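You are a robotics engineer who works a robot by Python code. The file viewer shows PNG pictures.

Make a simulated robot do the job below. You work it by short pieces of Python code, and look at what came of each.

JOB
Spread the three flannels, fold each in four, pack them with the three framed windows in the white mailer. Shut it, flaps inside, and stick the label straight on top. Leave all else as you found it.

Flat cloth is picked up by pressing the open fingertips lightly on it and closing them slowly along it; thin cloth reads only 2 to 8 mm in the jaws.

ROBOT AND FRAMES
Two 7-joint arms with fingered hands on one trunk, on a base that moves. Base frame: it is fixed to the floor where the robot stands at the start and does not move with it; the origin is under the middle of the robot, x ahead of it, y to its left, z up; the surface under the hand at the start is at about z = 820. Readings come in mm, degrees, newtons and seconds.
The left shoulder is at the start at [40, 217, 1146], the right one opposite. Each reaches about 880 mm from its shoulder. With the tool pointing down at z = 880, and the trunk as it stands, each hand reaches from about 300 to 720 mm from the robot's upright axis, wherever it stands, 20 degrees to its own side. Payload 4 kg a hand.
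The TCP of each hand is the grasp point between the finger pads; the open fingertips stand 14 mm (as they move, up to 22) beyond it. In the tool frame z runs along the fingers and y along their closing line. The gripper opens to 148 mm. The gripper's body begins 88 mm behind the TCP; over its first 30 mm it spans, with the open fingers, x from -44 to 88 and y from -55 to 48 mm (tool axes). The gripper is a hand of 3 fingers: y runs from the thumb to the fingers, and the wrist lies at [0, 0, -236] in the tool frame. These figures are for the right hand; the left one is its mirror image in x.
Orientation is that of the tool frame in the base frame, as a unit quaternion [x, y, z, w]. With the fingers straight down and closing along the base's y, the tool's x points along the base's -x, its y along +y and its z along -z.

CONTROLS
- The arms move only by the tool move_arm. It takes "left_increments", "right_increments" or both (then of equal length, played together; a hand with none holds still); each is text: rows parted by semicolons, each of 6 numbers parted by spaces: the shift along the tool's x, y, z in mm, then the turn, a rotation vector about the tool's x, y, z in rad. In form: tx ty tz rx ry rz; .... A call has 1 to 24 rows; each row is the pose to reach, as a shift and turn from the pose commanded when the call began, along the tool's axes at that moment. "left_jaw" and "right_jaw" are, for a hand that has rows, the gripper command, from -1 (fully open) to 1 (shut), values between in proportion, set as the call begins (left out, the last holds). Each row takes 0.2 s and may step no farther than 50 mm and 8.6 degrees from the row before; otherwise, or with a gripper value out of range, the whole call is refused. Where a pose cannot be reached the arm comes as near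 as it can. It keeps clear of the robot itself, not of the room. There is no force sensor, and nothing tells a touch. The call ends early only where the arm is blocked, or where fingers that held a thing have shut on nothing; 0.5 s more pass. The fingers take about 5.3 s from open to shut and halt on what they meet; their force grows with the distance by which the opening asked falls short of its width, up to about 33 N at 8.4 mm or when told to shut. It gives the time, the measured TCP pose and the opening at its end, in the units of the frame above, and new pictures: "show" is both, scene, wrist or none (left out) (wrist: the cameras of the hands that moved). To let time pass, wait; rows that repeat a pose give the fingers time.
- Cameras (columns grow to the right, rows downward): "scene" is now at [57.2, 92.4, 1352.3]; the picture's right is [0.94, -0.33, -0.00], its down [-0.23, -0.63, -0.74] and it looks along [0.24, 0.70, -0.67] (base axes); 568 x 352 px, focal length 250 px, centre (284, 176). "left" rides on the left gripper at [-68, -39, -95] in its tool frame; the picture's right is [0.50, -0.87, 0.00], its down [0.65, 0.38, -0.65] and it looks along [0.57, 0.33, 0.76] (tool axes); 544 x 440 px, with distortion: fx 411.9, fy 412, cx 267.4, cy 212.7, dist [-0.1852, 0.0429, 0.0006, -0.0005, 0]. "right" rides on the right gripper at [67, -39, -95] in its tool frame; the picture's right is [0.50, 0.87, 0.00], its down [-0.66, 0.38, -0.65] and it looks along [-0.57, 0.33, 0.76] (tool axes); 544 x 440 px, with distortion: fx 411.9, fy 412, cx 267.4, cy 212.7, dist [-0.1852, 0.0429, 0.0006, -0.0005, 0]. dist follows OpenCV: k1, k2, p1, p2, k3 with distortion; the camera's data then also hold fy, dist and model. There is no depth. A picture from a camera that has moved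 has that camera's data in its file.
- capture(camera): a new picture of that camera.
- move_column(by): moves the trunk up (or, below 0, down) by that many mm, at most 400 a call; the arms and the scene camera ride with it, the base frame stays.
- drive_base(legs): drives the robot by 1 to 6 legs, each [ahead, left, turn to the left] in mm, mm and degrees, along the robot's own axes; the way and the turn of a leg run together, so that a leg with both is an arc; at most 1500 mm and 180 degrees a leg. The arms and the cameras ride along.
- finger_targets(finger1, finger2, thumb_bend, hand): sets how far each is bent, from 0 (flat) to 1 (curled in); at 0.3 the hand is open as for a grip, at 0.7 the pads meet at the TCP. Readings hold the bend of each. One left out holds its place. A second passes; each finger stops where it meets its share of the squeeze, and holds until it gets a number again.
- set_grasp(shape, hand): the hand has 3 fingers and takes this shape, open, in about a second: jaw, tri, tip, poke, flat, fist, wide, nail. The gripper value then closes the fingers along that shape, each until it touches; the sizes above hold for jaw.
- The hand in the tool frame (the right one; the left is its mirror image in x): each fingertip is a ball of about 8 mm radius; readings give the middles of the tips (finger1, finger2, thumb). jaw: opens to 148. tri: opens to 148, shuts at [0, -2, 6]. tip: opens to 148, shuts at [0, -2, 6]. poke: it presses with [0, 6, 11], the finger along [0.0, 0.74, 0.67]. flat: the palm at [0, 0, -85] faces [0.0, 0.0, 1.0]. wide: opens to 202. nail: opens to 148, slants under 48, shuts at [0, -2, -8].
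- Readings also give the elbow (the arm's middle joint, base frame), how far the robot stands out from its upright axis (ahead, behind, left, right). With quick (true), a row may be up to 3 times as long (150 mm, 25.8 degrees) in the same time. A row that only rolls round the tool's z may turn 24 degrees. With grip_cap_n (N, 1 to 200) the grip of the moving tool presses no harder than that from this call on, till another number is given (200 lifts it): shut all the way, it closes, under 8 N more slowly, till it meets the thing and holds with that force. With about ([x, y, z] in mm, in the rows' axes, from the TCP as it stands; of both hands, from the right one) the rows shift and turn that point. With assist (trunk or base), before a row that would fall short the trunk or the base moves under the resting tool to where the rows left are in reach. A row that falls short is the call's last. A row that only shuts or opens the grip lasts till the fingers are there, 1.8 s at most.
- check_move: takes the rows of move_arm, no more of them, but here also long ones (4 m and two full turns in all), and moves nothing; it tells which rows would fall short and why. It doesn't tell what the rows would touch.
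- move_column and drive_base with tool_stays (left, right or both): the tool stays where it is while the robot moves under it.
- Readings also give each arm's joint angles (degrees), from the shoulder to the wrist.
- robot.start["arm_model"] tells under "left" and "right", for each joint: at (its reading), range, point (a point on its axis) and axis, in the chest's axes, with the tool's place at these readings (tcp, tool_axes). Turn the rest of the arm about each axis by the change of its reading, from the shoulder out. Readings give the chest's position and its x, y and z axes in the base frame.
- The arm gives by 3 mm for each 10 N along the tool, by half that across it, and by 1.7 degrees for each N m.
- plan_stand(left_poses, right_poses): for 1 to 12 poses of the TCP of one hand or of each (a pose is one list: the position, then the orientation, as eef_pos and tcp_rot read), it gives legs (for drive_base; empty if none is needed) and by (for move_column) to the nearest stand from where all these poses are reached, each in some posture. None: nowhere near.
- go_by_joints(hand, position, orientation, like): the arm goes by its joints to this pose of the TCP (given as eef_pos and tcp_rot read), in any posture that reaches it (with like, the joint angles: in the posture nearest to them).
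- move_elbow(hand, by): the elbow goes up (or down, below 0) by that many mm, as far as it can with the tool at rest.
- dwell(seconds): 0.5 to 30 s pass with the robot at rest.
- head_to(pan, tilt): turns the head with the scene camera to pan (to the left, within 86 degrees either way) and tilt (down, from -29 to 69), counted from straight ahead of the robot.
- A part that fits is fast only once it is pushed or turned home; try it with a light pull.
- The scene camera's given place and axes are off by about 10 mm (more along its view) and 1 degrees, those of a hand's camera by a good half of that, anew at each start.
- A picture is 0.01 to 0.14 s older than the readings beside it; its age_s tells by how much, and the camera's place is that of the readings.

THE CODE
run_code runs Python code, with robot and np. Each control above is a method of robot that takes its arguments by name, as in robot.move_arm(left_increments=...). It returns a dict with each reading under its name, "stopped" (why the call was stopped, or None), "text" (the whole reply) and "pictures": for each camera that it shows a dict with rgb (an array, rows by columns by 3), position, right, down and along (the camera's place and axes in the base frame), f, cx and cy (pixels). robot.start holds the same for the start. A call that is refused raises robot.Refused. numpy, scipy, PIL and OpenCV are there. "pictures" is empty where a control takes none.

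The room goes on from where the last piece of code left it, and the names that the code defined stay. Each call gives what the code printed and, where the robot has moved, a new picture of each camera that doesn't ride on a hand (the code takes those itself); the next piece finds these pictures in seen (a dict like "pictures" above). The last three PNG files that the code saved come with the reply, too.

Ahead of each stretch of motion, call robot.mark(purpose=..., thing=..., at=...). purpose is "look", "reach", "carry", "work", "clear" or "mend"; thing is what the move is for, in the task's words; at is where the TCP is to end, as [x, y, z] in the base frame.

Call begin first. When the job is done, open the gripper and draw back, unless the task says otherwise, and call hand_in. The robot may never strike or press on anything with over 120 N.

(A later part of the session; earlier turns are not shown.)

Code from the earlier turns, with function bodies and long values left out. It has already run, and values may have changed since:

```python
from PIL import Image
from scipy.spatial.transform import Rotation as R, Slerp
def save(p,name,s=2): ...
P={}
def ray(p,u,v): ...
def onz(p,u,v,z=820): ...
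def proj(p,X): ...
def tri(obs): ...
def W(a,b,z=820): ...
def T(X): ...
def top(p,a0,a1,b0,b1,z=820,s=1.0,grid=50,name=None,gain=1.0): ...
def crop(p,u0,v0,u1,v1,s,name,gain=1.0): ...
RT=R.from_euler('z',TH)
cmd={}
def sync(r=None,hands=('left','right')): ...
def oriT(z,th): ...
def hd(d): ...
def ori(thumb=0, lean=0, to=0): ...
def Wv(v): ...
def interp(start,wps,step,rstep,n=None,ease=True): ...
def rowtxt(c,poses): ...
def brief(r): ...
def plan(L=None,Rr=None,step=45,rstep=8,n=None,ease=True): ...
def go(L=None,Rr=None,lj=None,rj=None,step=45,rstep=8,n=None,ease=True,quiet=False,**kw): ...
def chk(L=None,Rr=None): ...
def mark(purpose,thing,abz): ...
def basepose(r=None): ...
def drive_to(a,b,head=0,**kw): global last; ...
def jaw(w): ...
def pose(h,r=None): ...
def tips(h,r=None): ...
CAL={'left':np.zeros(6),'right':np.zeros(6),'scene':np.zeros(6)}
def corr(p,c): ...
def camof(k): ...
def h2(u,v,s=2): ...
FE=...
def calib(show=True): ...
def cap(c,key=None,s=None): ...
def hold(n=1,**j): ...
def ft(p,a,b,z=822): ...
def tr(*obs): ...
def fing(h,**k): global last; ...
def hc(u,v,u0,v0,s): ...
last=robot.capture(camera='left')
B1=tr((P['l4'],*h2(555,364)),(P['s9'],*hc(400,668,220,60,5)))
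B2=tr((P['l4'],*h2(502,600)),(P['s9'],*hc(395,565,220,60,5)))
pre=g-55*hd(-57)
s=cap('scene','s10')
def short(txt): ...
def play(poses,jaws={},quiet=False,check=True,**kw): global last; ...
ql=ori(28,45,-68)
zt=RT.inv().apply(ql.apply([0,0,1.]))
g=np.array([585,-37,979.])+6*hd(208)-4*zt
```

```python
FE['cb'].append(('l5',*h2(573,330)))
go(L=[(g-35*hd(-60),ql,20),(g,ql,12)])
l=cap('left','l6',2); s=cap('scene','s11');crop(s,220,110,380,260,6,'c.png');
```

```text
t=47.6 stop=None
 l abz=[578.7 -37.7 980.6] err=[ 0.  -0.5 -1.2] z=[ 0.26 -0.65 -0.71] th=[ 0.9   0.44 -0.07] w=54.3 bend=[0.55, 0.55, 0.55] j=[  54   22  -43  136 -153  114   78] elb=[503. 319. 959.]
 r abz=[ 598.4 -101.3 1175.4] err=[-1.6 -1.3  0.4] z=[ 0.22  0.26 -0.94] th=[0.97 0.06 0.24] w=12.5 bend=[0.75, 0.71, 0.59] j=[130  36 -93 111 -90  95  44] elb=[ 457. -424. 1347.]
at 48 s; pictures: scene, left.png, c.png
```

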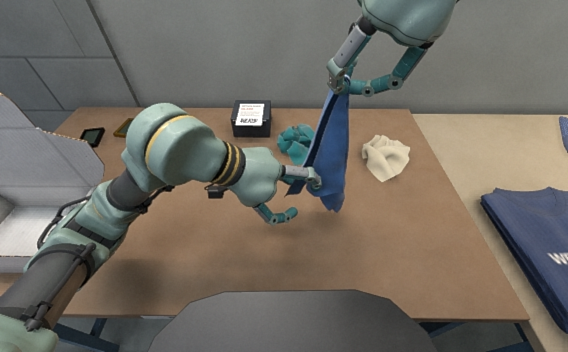

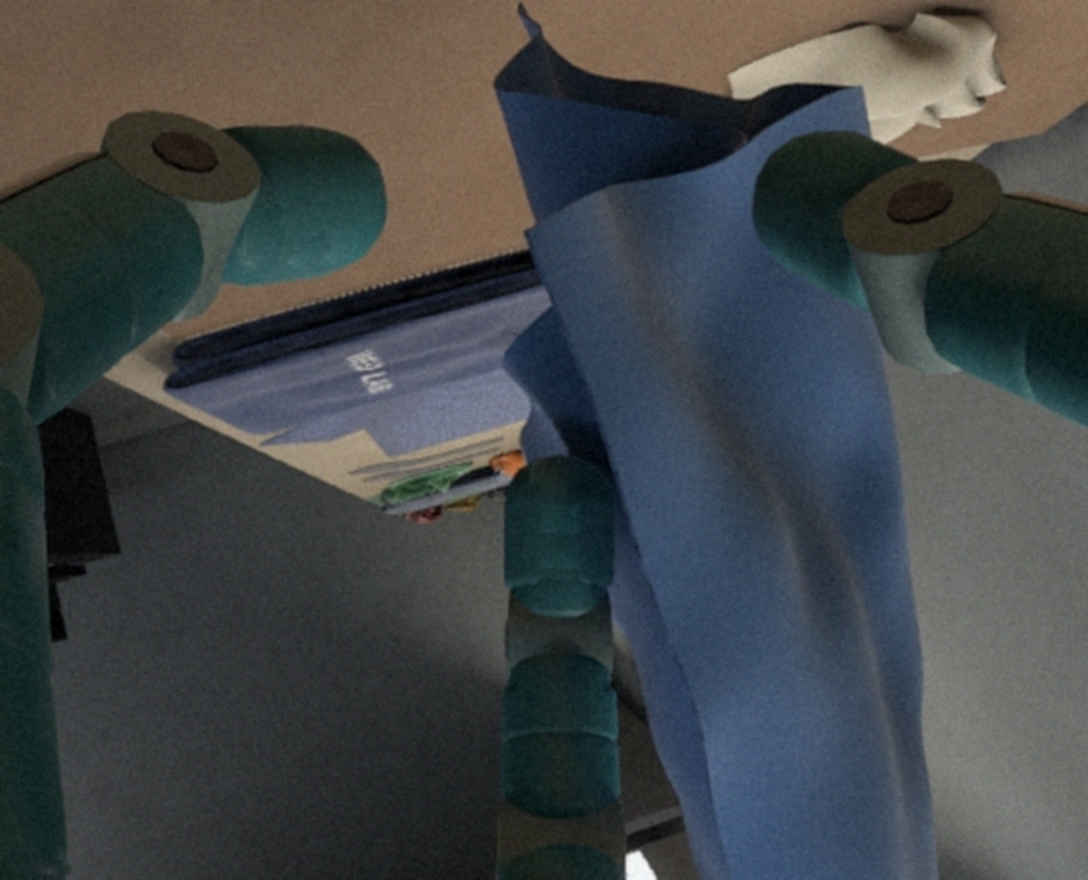

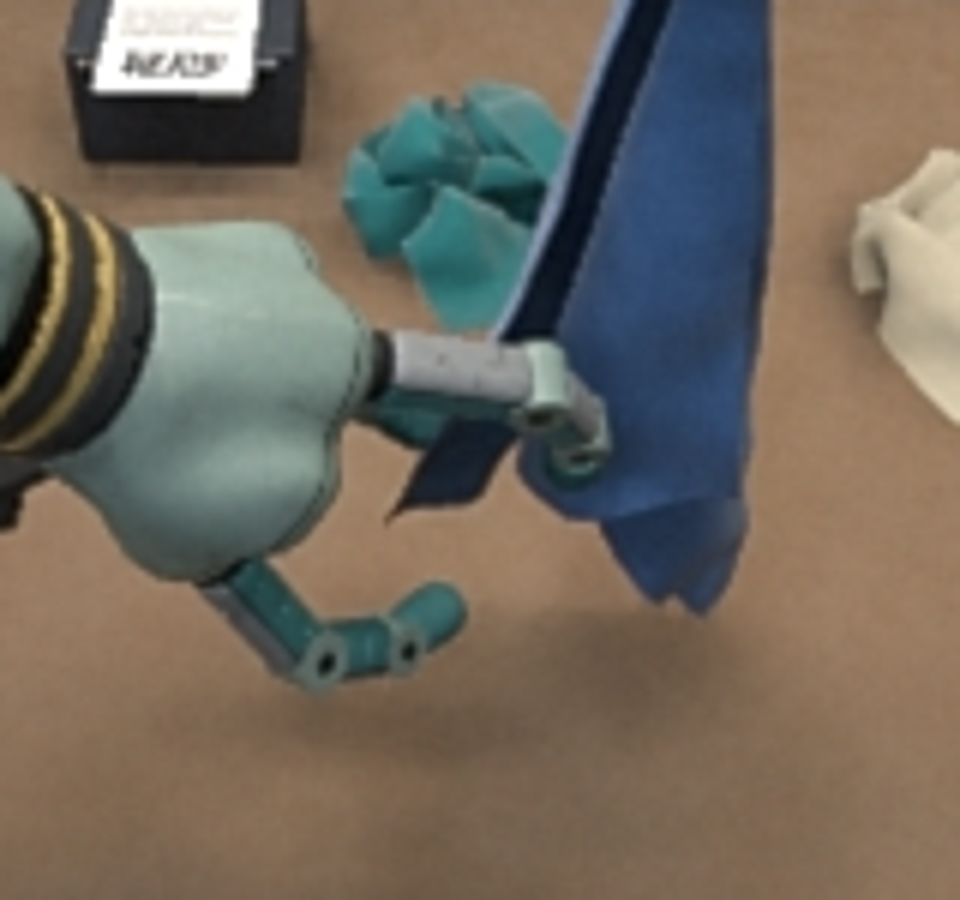

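```python
FE['cb'].append(('l6',*h2(527,231)))
mark('work','pinch the second corner of the blue flannel',g)
hold(1,lj=1); print(last['left_fingertips'])
l=cap('left','l7',1.5); s=cap('scene','s12');crop(s,220,110,380,260,6,'c.png');
```

```text
t=51.2 stop=None
 l abz=[578.5 -37.3 980.8] err=[-0.1 -0.1 -1. ] z=[ 0.26 -0.65 -0.71] th=[ 0.9   0.44 -0.07] w=0.0 bend=[0.7, 0.69, 0.7] j=[  54   22  -42  136 -153  114   78] elb=[503. 319. 959.]
 r abz=[ 598.3 -101.2 1175.4] err=[-1.7 -1.2  0.4] z=[ 0.22  0.26 -0.94] th=[0.97 0.06 0.24] w=12.5 bend=[0.75, 0.71, 0.59] j=[130  36 -93 111 -90  95  44] elb=[ 457. -424. 1347.]
[[-5.7, 4.2, 8.2], [5.1, 5.2, 8.1], [0.0, -7.6, 6.9]]
at 52 s; pictures: scene, left.png, c.png
```

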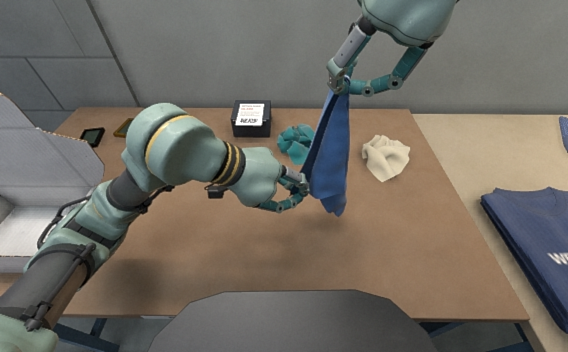

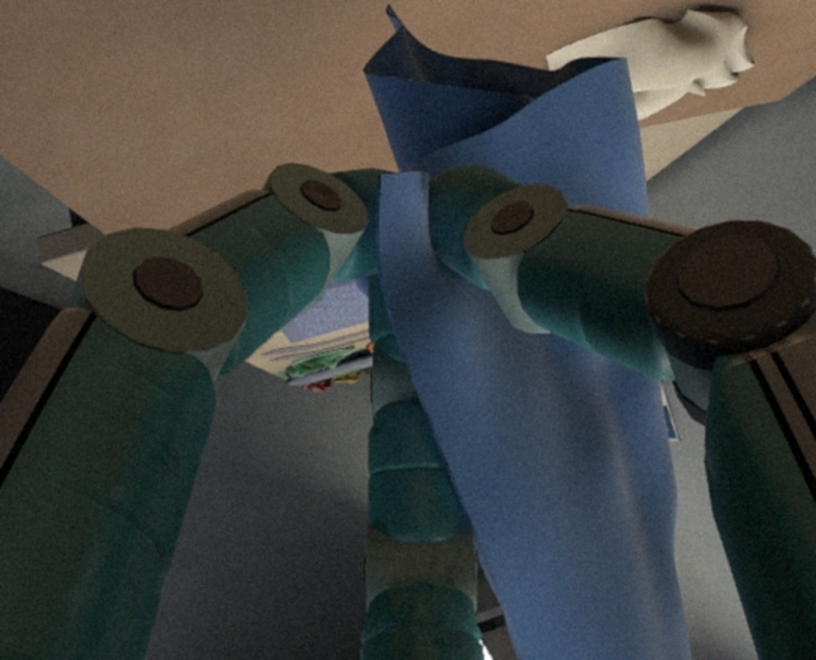

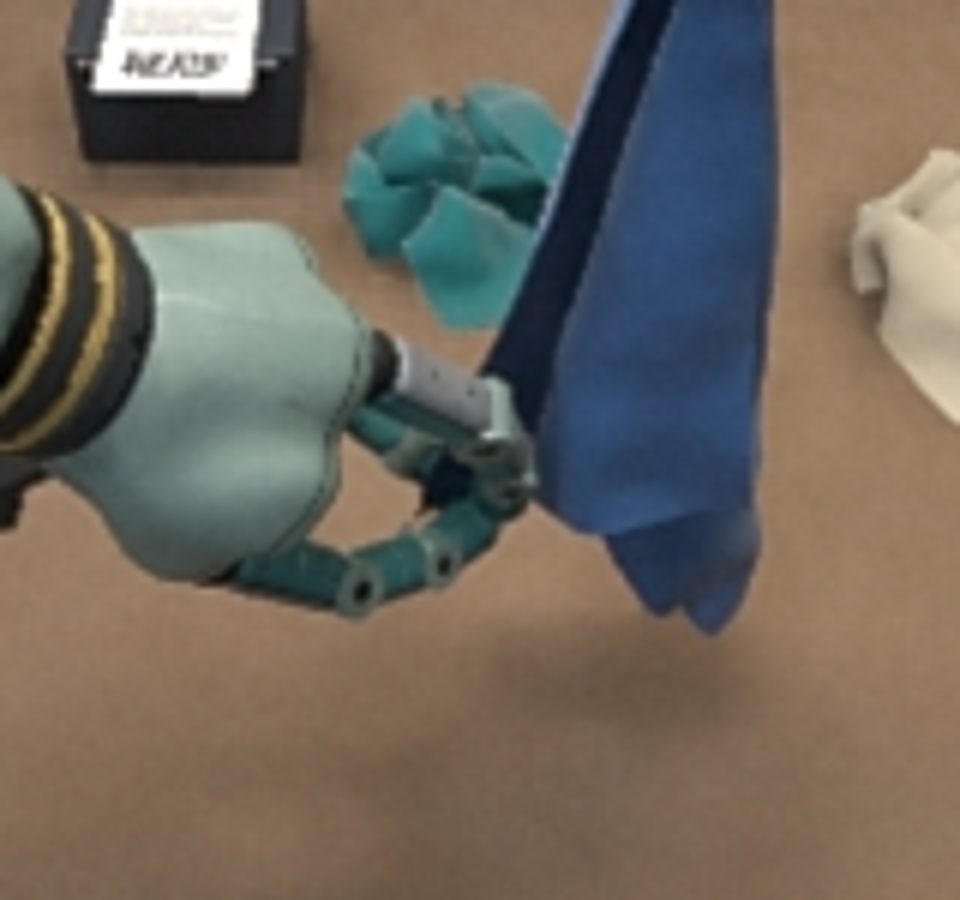

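```python
def stretch(Rend,qL,qR,dist,n=5):
    r0=T(cmd['right'][0]); l0=T(cmd['left'][0]); d0=l0-r0; L0=np.linalg.norm(d0); d0/=L0; d1=np.array([0,1.,0])
    sL=Slerp([0,1],R.concatenate([cmd['left'][1],qL])); sR=Slerp([0,1],R.concatenate([cmd['right'][1],qR]))
    om=np.arccos(d0@d1); out={'left':[],'right':[]}
    for s in np.linspace(0,1,n+1)[1:]:
        s=s*s*(3-2*s)*.6+.4*s
        d=(np.sin((1-s)*om)*d0+np.sin(s*om)*d1)/np.sin(om); r=r0+(np.array(Rend)-r0)*s
        out['right'].append((Wv(r),sR(s))); out['left'].append((Wv(r+d*(L0+(dist-L0)*s)),sL(s)))
    return out
pp=stretch([660,-95,1105],ori(0,18,-90),ori(0,18,90),208,n=14)
mark('work','spread the blue flannel between the hands',[660,113,1105])
play(pp)
s=cap('scene','s13',2); cap('left','l8',1.5); cap('right','r13',1.5);
```

```text
t=55.6 stop=None
 l abz=[ 660.1  113.2 1104.9] err=[ 0.1  0.2 -0.1] z=[-0.   -0.31 -0.95] th=[ 1.  0. -0.] w=0.0 bend=[0.7, 0.69, 0.7] j=[  94   34  -59   96 -125  134   18] elb=[ 527.  382. 1181.]
 r abz=[ 658.2  -95.9 1106. ] err=[-1.8 -0.9  1. ] z=[ 0.01  0.31 -0.95] th=[1.   0.   0.01] w=12.5 bend=[0.75, 0.71, 0.59] j=[118  32 -97  96 -87  95  35] elb=[ 505. -403. 1295.]
at 57 s; pictures: scene, scene.png, left.png, right.png
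```

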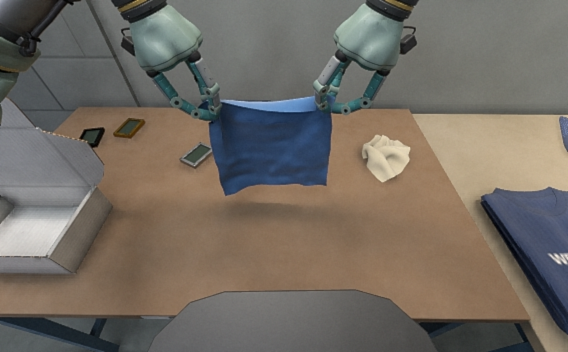

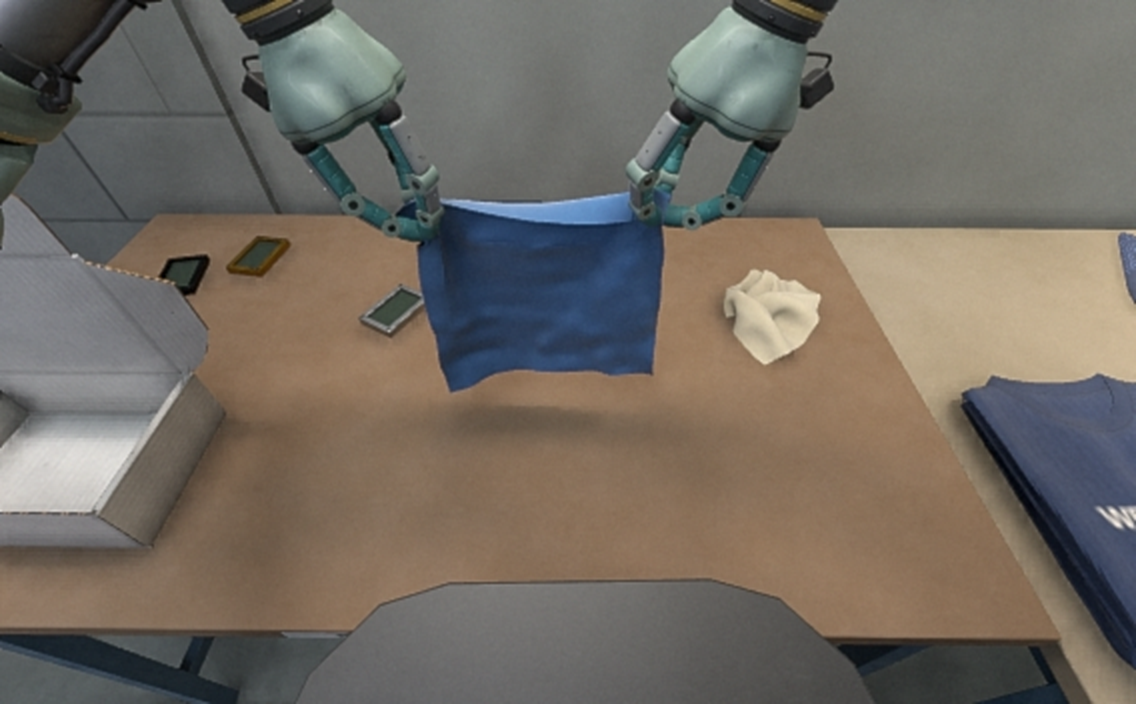

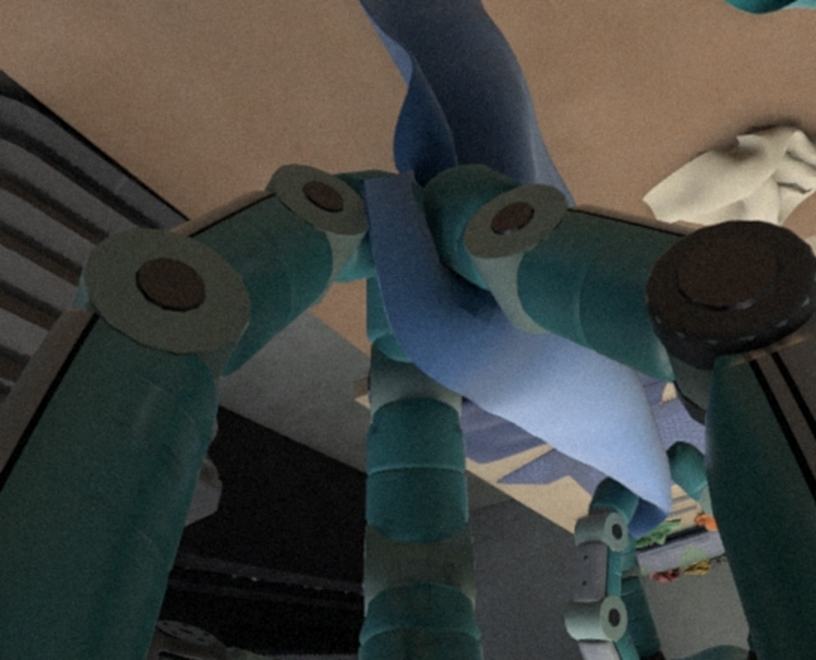

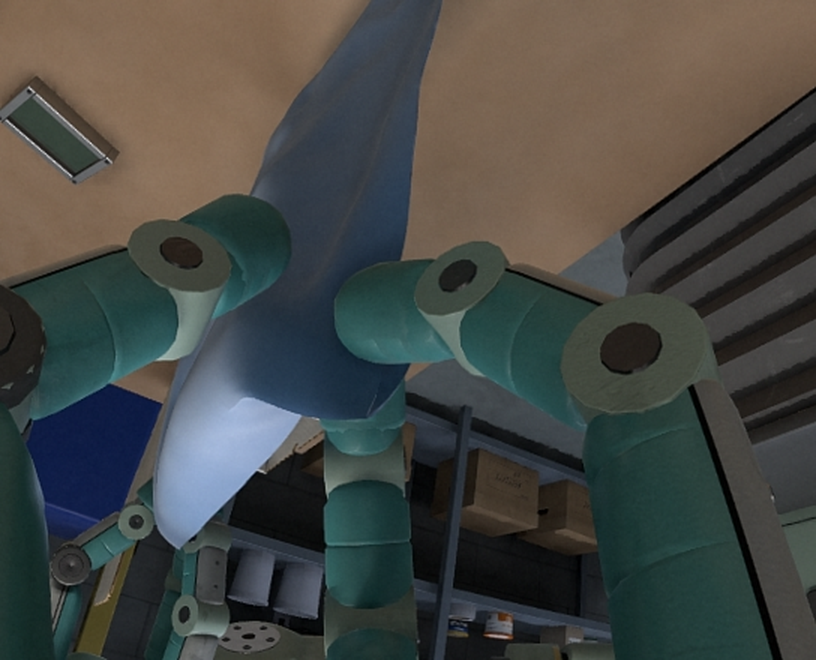

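```python
a=crop(P['s13'],0,80,130,290,5,None,1.3); b=crop(P['s3'],0,80,130,290,5,None,1.3)
Image.fromarray(np.hstack([a,b])).save('c.png')
a=crop(P['s1'],20,60,190,235,5,None,1.3); b=crop(P['s0'],250,35,380,210,5,None,1.3)
Image.fromarray(np.hstack([a,b])).save('c2.png')
```

```text
at 57 s; pictures: c.png, c2.png
```

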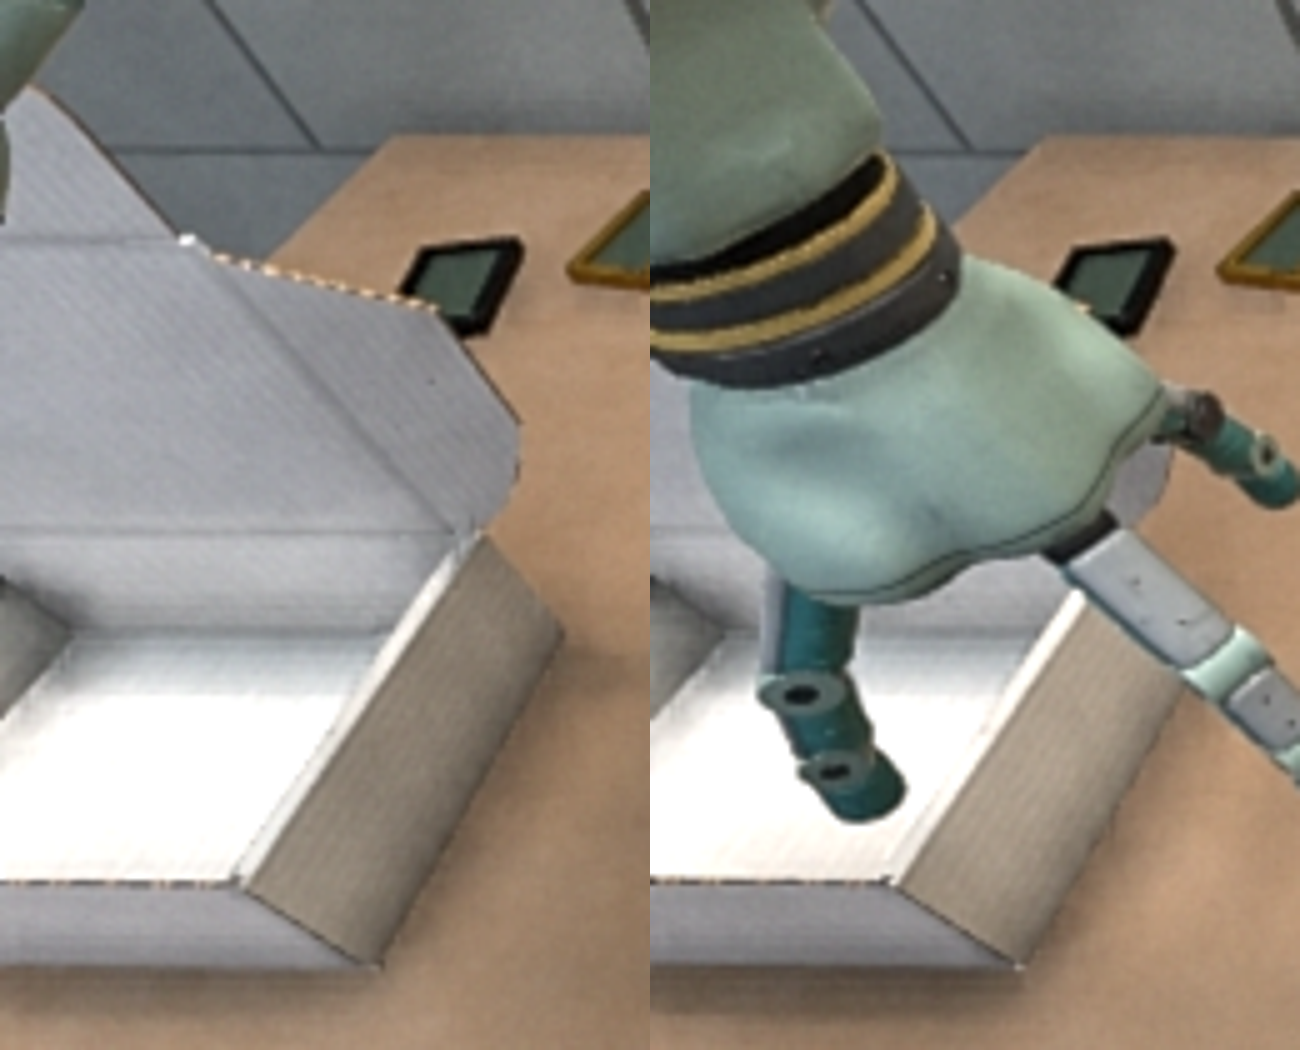

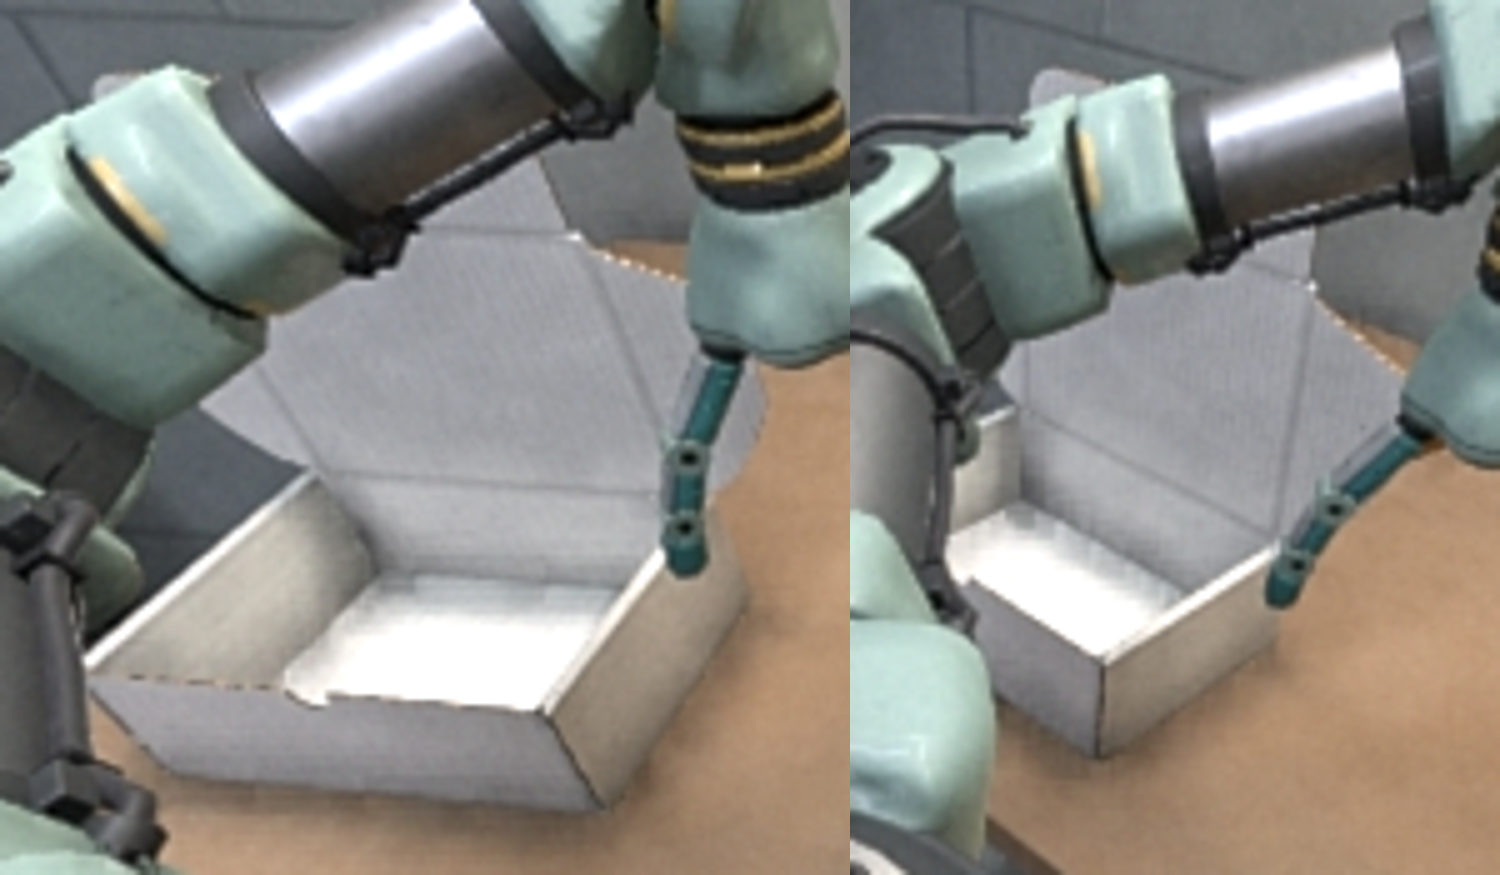

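```python
o13=lambda u,v:(P['s13'],*hc(u,v,0,80,5)); o1=lambda u,v:(P['s1'],*hc(u,v,20,60,5)); o0=lambda u,v:(P['s0'],*hc(u-850,v,250,35,5))
LT=tr(o13(186,240),o1(572,236),o0(1312,286))
HR=tr(o13(455,532),o1(660,494),o0(1275,535))
HL=tr(o1(320,472),o0(1022,412))
tr(o13(521,425),o1(768,405))
tr(o13(72,632),o1(378,570),o0(1022,502))
def onplane(o,X0,n):
    c,d=ray(*o); c=T(c); d=T(d); return c+d*((X0-c)@n)/(d@n)
n=np.cross(LT-HR,[0,1,0]); print('lean',np.degrees(np.arctan2(LT[0]-HR[0],LT[2]-HR[2])),np.linalg.norm(LT-HR))
for uv in [(437,313),(521,425),(483,535),(35,88)]: print(onplane(o13(*uv),HR,n).round())
for uv in [(245,885),(483,535),(232,880)]: print(T(onz(*o13(*uv),z=898)).round())
for uv in [(378,967),(565,633)]: print(T(onz(*o13(*uv),z=820)).round())
for uv in [(85,665),(305,470),(548,712)]: print(T(onz(*o1(*uv),z=898)).round())
s=P['s13']
print(onplane((s,*h2(449,392)),np.array([660,0,0]),np.array([1,0,0])),onplane((s,*h2(653,375)),np.array([670,0,0]),np.array([1,0,0])))
```

```text
[ 667.3  431.5 1061. ] [[0.7, 0.9], [0.5, 0.0], [-0.3, -0.8]]
[665.  434.3 897.8] [[-2.7, 0.4], [4.2, 0.3], [-1.6, -1.0]]
[649.9 640.3 910. ] [[0.3, 1.0], [0.2, -0.8]]
[669.5 363.7 963.1] [[0.5, 0.3], [-0.3, -0.3]]
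[659.2 653.7 827. ] [[1.0, 1.1], [0.9, 0.3], [-0.4, -1.4]]
lean 0.8027702152114686 163.27243482221195
[ 667.  361. 1028.]
[666. 361. 968.]
[665. 416. 897.]
[ 668.  436. 1124.]
[496. 421. 898.]
[664. 415. 898.]
[498. 427. 898.]
[495. 420. 820.]
[664. 417. 820.]
[507. 671. 898.]
[670. 672. 898.]
[496. 420. 898.]
[660.         125.87283547 863.84149884] [ 670.         -118.06199662  879.93254248]
at 57 s; pictures: none, as the robot has not moved
```

```python
AM=robot.start['arm_model']
def fk(h,q,r=None,base=None):
    r=r or last; m=AM[h]; Rm=np.eye(3); t=np.zeros(3); pts=[];axs=[]
    for i in range(7):
        p=np.array(m['point'][i]);a=np.array(m['axis'][i]);a=a/np.linalg.norm(a)
        pts.append(Rm@p+t);axs.append(Rm@a)
        Ri=R.from_rotvec(a*np.radians(q[i]-m['at'][i])).as_matrix()
        t=Rm@(p-Ri@p)+t;Rm=Rm@Ri
    C=np.array(r['chest axes']).T;c0=np.array(r['chest position'])+(0 if base is None else base)
    return C@(Rm@np.array(m['tcp'])+t)+c0,R.from_matrix(C@Rm@np.array(m['tool_axes']).T),np.array(pts)@C.T+c0,np.array(axs)@C.T
def ik(h,q,p,Q,base=None,it=30):
    q=np.array(q,float);rg=np.array(AM[h]['range'])
    for _ in range(it):
        x,X,pts,ax=fk(h,q,base=base); e=np.concatenate([p-x,200*(Q*X.inv()).as_rotvec()])
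        if np.linalg.norm(e)<.3: break
        J=np.vstack([np.cross(ax,x-pts).T,200*ax.T])
        dq=np.degrees(J.T@np.linalg.solve(J@J.T+25*np.eye(6),e)); dq*=min(1,10/np.abs(dq).max())
        q=np.clip(q+dq,rg[:,0],rg[:,1])
    return q,np.linalg.norm(e)
def sim(h,poses,base=None,every=3):
    q=last[h+'_joint angles']
    for i,(p,Q) in enumerate(poses):
        q,e=ik(h,q,p,Q,base)
        if i%every==0 or i==len(poses)-1:
            pts=fk(h,q,base=base)[2]; print(h[0],i,T(p).round(),'q',q.round().astype(int),'e%.0f'%e,'elb',T(pts[3]).round(),'wr',T(pts[5]).round())
for h in cmd: x=fk(h,last[h+'_joint angles']); print(T(x[0]).round(1),T(x[2][3]).round())
def laypath(bc,afar,d,qL0,qR0,qL1,qR1,hang=235,drag=20):
    a0=afar+drag+5; out=[]
    for sg,q0,q1 in ((1,qL0,qL1),(-1,qR0,qR1)):
        s=Slerp([0,1],R.concatenate([q0,q1])); b=bc+sg*d/2
        out.append([([a0+8,b,820+hang+18],s(0),35),([a0-15,b,820+hang-8],s(.1),25),([a0-85,b,820+hang-55],s(.35),30),([a0-150,b,820+hang-115],s(.6),30),
                    ([afar-hang+40,b,870],s(.9),30),([afar-hang,b,843],s(1),15)])
    return out
Lp,Rp=laypath(195,720,210,ori(-10,8,-90),ori(0,8,90),ori(-15,15,0),ori(0,15,0))
sh=Wv([0,170,0]); old=dict(cmd)
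for h in cmd: cmd[h]=(cmd[h][0]+sh,cmd[h][1])
pp=plan(Lp,Rp); cmd.update(old)
sim('left',pp['left'],sh); sim('right',pp['right'],sh)
```

```text
[ 655.6  110.5 1108.2] [ 528.  380. 1182.]
[ 654.2  -99.  1108.6] [ 506. -407. 1293.]
l 0 [ 676.  286. 1100.] q [  95   33  -63   91 -125  133   12] e0 elb [ 530.  545. 1186.] wr [ 676.  352. 1326.]
l 3 [ 744.  300. 1063.] q [  98   27  -75   75 -130  130   -7] e0 elb [ 546.  508. 1203.] wr [ 741.  331. 1296.]
l 6 [ 678.  300. 1012.] q [  90   35  -71  101 -133  127    9] e0 elb [ 529.  552. 1156.] wr [ 661.  323. 1246.]
l 9 [612. 300. 956.] q [  82   39  -70  122 -140  126   23] e0 elb [ 512.  575. 1113.] wr [ 579.  315. 1189.]
l 12 [549. 300. 894.] q [  74   41  -76  139 -152  126   36] e0 elb [ 500.  581. 1073.] wr [ 501.  306. 1125.]
l 15 [503. 300. 855.] q [  71   39  -85  144 -164  128   44] e26 elb [ 498.  574. 1050.] wr [ 465.  298. 1078.]
l 17 [485. 300. 843.] q [  77   38  -98  144 -164  121   56] e48 elb [ 509.  568. 1072.] wr [ 458.  294. 1059.]
r 0 [ 676.   78. 1100.] q [117  29 -99  90 -88  96  31] e0 elb [ 517. -216. 1292.] wr [ 676.   11. 1326.]
r 3 [ 744.   90. 1063.] q [ 114   16 -106   71  -92  100   20] e0 elb [ 546. -142. 1285.] wr [ 741.   58. 1296.]
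r 6 [ 678.   90. 1012.] q [ 113   23 -105   97  -98   90   44] e0 elb [ 539. -184. 1273.] wr [ 661.   66. 1246.]
r 9 [612.  90. 956.] q [ 110   25 -107  117 -110   84   67] e0 elb [ 542. -194. 1256.] wr [ 579.   75. 1188.]
r 12 [549.  90. 894.] q [ 106   21 -112  133 -127   84   89] e0 elb [ 558. -170. 1228.] wr [ 501.   83. 1125.]
r 15 [503.  90. 855.] q [ 101   14 -117  141 -141   90  104] e0 elb [ 572. -131. 1200.] wr [ 445.   88. 1084.]
r 17 [485.  90. 843.] q [  99   11 -119  143 -146   93  109] e0 elb [ 577. -113. 1187.] wr [ 424.   90. 1071.]
at 57 s; pictures: none, as the robot has not moved
```

```python
mark('carry','blue flannel to its place on the table',[592,293,1105])
drive_to(105,160)
pp=plan(Lp,Rp); sim('left',pp['left']); sim('right',pp['right'])
print(np.linalg.norm(cmd['left'][0]-cmd['right'][0]))
```

```text
t=59.4 stop=None
 l abz=[ 586.6  289.2 1104.5] err=[0. 0. 0.] z=[-0.   -0.31 -0.95] th=[ 1.  0. -0.] w=0.0 bend=[0.7, 0.69, 0.7] j=[  94   34  -59   96 -125  134   18] elb=[ 453.  558. 1181.]
 r abz=[ 585.1   80.1 1105.8] err=[0. 0. 0.] z=[ 0.    0.31 -0.95] th=[ 1. -0.  0.] w=12.2 bend=[0.75, 0.71, 0.59] j=[118  32 -97  96 -87  95  35] elb=[ 431. -228. 1294.]
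(array([102.8437441 , 156.38508336]), 0.5) [550.0, 280.0, 480.0, 460.0]
l 0 [ 603.  290. 1101.] q [  94   33  -62   91 -125  133   13] e0 elb [ 457.  550. 1186.] wr [ 604.  359. 1327.]
l 3 [ 704.  297. 1082.] q [ 101   22  -76   60 -128  130  -13] e0 elb [ 482.  480. 1218.] wr [ 704.  341. 1314.]
l 6 [ 728.  300. 1045.] q [  98   19  -79   56 -130  125  -16] e0 elb [ 489.  465. 1204.] wr [ 721.  329. 1279.]
l 9 [655. 300. 996.] q [  90   31  -74   90 -135  122    4] e0 elb [ 468.  533. 1154.] wr [ 633.  320. 1230.]
l 12 [591. 300. 936.] q [  81   36  -74  111 -142  120   18] e0 elb [ 449.  564. 1108.] wr [ 554.  312. 1168.]
l 15 [529. 300. 874.] q [  74   39  -79  128 -153  119   30] e0 elb [ 432.  577. 1068.] wr [ 475.  304. 1104.]
l 18 [491. 300. 847.] q [  71   39  -83  136 -161  121   37] e0 elb [ 425.  579. 1050.] wr [ 431.  300. 1075.]
l 19 [485. 300. 843.] q [  70   39  -84  137 -162  121   38] e0 elb [ 424.  578. 1047.] wr [ 424.  300. 1071.]
r 0 [ 602.   81. 1103.] q [117  29 -98  90 -88  96  31] e0 elb [ 442. -215. 1292.] wr [ 601.   12. 1328.]
r 3 [ 702.   87. 1083.] q [ 114   14 -107   58  -90  105    9] e0 elb [ 477. -121. 1283.] wr [ 702.   42. 1314.]
r 6 [ 728.   90. 1046.] q [ 110    9 -110   51  -92  103    6] e0 elb [ 488.  -92. 1263.] wr [ 722.   61. 1280.]
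r 9 [656.  90. 996.] q [ 110   20 -108   86  -99   89   36] e0 elb [ 476. -160. 1260.] wr [ 633.   69. 1230.]
r 12 [591.  90. 936.] q [ 108   23 -110  107 -110   82   59] e0 elb [ 476. -181. 1241.] wr [ 554.   77. 1169.]
r 15 [529.  90. 874.] q [ 104   22 -115  123 -127   81   81] e0 elb [ 486. -170. 1214.] wr [ 475.   86. 1104.]
r 18 [491.  90. 847.] q [ 101   19 -118  130 -137   84   92] e0 elb [ 493. -154. 1196.] wr [ 431.   89. 1075.]
r 19 [485.  90. 843.] q [ 100   18 -118  131 -139   85   94] e0 elb [ 495. -151. 1193.] wr [ 424.   90. 1071.]
209.05470575904292
at 60 s; pictures: scene
```

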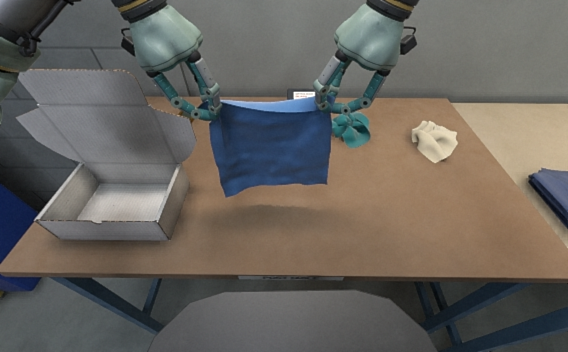

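```python
P['s14']=corr(seen['scene'],CAL['scene'])
Lp,Rp=laypath(195,720,210,ori(-10,8,-90),ori(0,8,90),ori(-10,11,0),ori(0,13,0))
mark('work','lay the blue flannel out flat',[485,300,843])
go(Lp,Rp)
s=cap('scene','s15',2); cap('left','l9',1.5); cap('right','r14',1.5);
```

```text
t=64.4 stop=None
 l abz=[484.5 300.1 843.3] err=[-0.5  0.1  0.3] z=[ 0.19  0.   -0.98] th=[ 0.97 -0.18  0.19] w=0.0 bend=[0.7, 0.69, 0.7] j=[  73   38  -85  135 -155  119   43] elb=[ 430.  578. 1058.]
 r abz=[484.4  90.8 843. ] err=[-0.6  0.8  0. ] z=[ 0.23 -0.   -0.97] th=[ 0.97 -0.    0.23] w=12.2 bend=[0.75, 0.7, 0.59] j=[  99   19 -117  131 -137   86   92] elb=[ 492. -154. 1191.]
at 65 s; pictures: scene, scene.png, left.png, right.png
```

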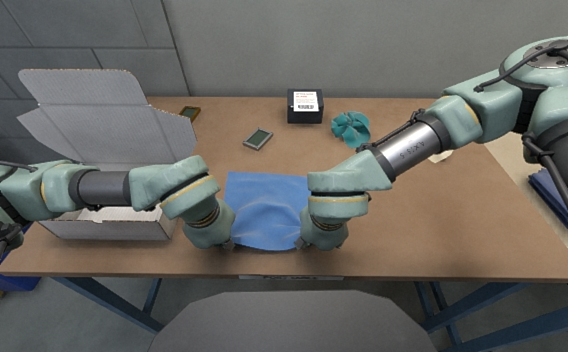

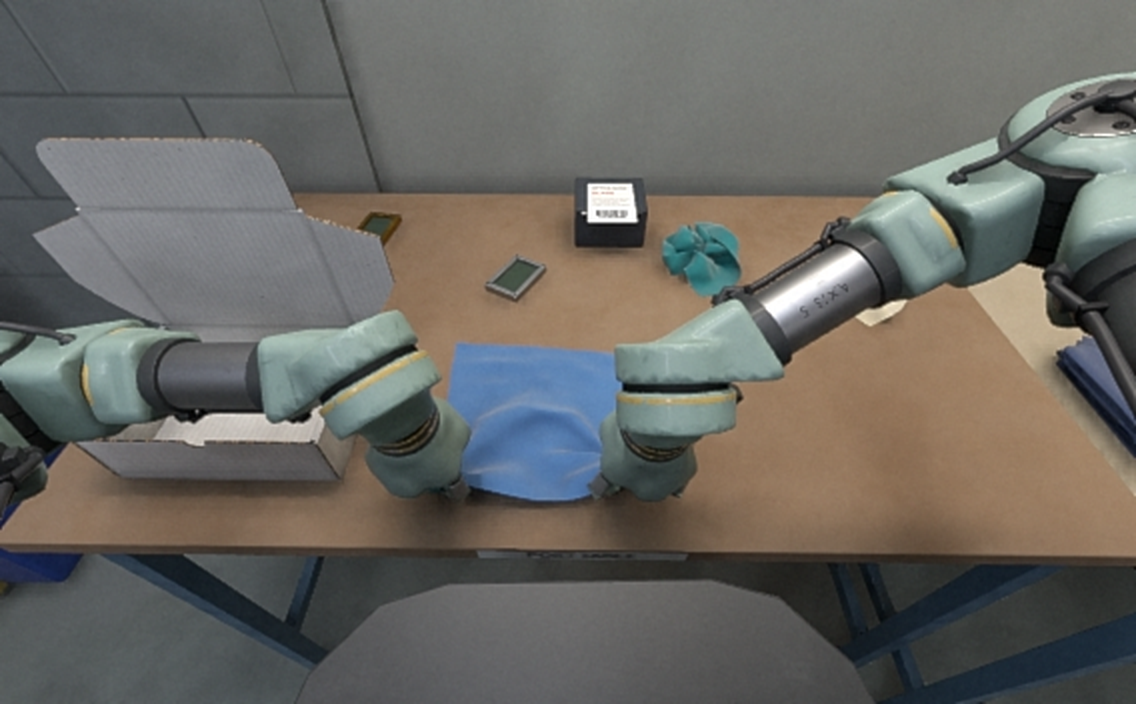

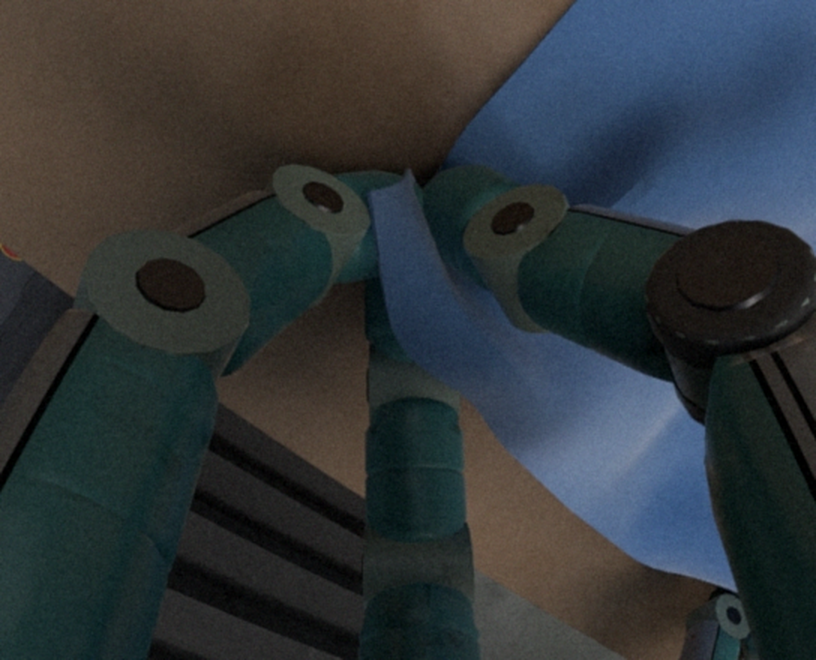

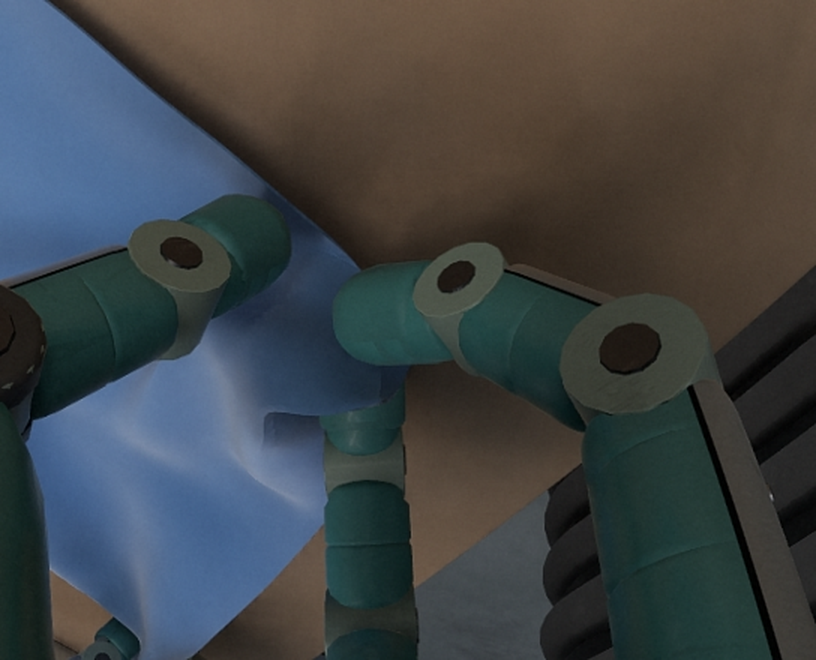

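```python
mark('clear','blue flannel',[470,310,900])
go([([483,302,844],None,1),([476,306,852],None,4),([468,310,900],None,20)],[([483,88,844],None,1),([472,83,852],None,5),([464,78,900],None,20)],lj=jaw(56),rj=jaw(56),ease=False)
s=cap('scene','s16',2); cap('left','l10',1.5); cap('right','r15',1.5);
```

```text
t=67.6 stop=None
 l abz=[467.9 310.5 899.8] err=[-0.1  0.5 -0.2] z=[ 0.19  0.   -0.98] th=[ 0.97 -0.18  0.19] w=58.0 bend=[0.55, 0.55, 0.54] j=[  79   40  -80  140 -148  124   44] elb=[ 432.  586. 1095.]
 r abz=[463.3  78.6 900.3] err=[-0.7  0.6  0.3] z=[ 0.23 -0.   -0.97] th=[ 0.97 -0.    0.23] w=56.2 bend=[0.55, 0.55, 0.55] j=[ 106   22 -111  138 -130   89   91] elb=[ 480. -172. 1232.]
at 68 s; pictures: scene, scene.png, left.png, right.png
```

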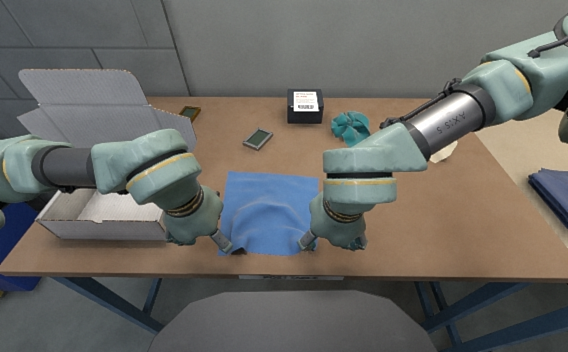

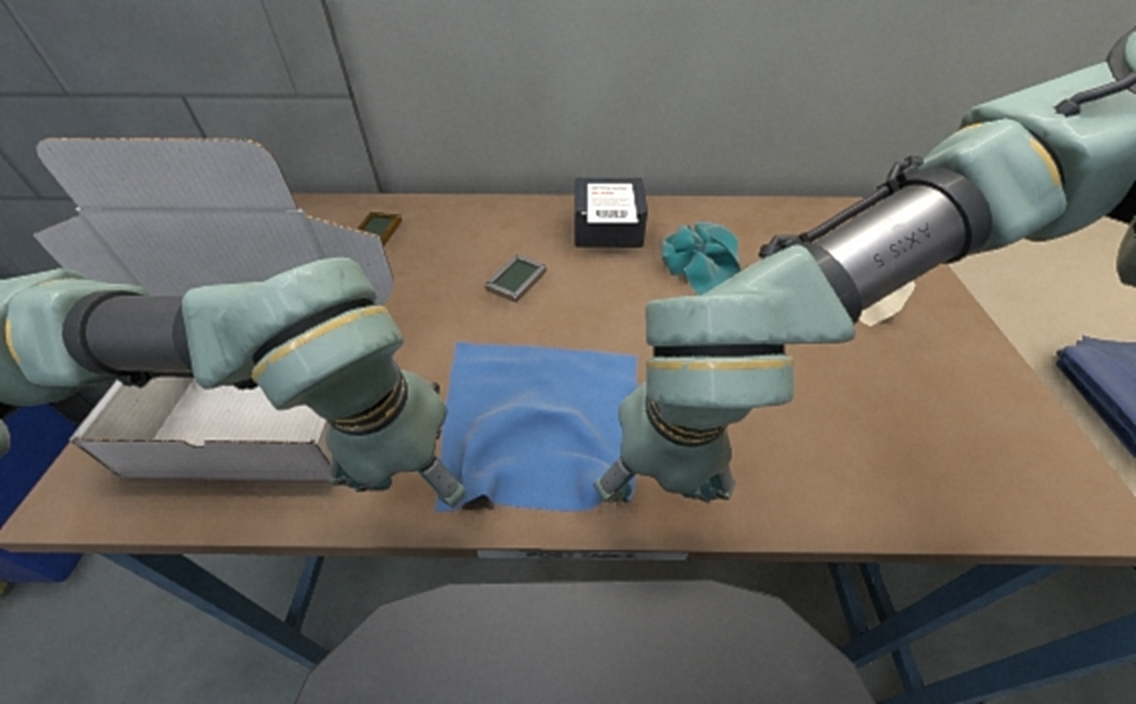

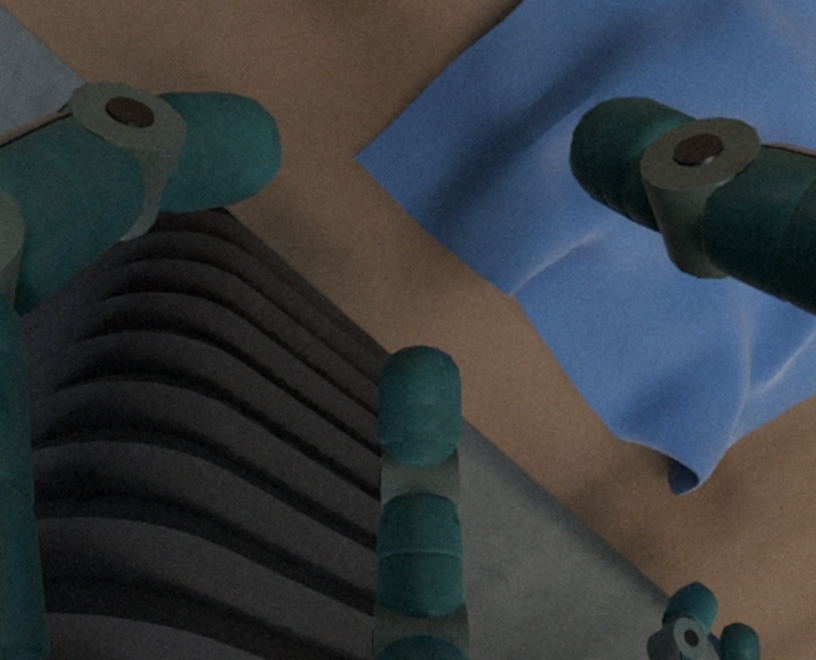

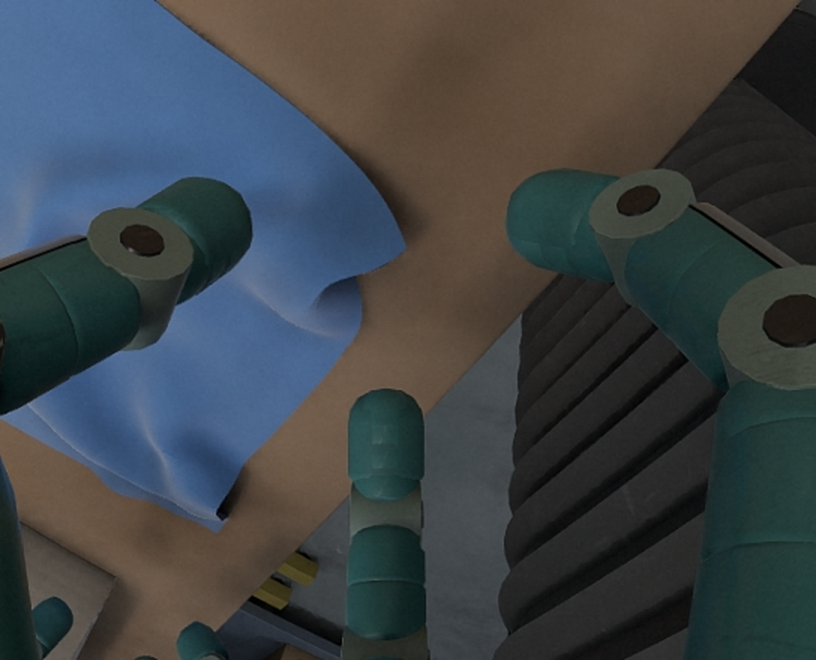

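```python
top(P['s16'],420,780,20,380,z=821,s=2.5,grid=20,name='t1.png')
a=top(P['l10'],420,620,180,380,z=821,s=3,grid=20,gain=1.4); b=top(P['r15'],420,620,20,220,z=821,s=3,grid=20,gain=1.3)
Image.fromarray(np.hstack([a,b])).save('t2.png')
tr((P['l10'],*h2(357,158,1.5)),(P['r15'],*h2(220,532,1.5)),(P['s16'],*h2(434,510)))
tr((P['l10'],*h2(677,494,1.5)),(P['r15'],*h2(408,247,1.5)))
tr((P['l10'],*h2(512,296,1.5)),(P['r15'],*h2(244,465,1.5)))
```

```text
[457.5 307.1 821.7] [[-1.3, 0.6], [0.4, -0.4], [0.0, -0.4]]
[460.8  97.2 835.9] [[-1.0, 0.8], [-1.6, -1.2]]
[465.1 238.6 827.3] [[1.1, -0.9], [0.9, 0.6]]
at 68 s; pictures: t1.png, t2.png
```

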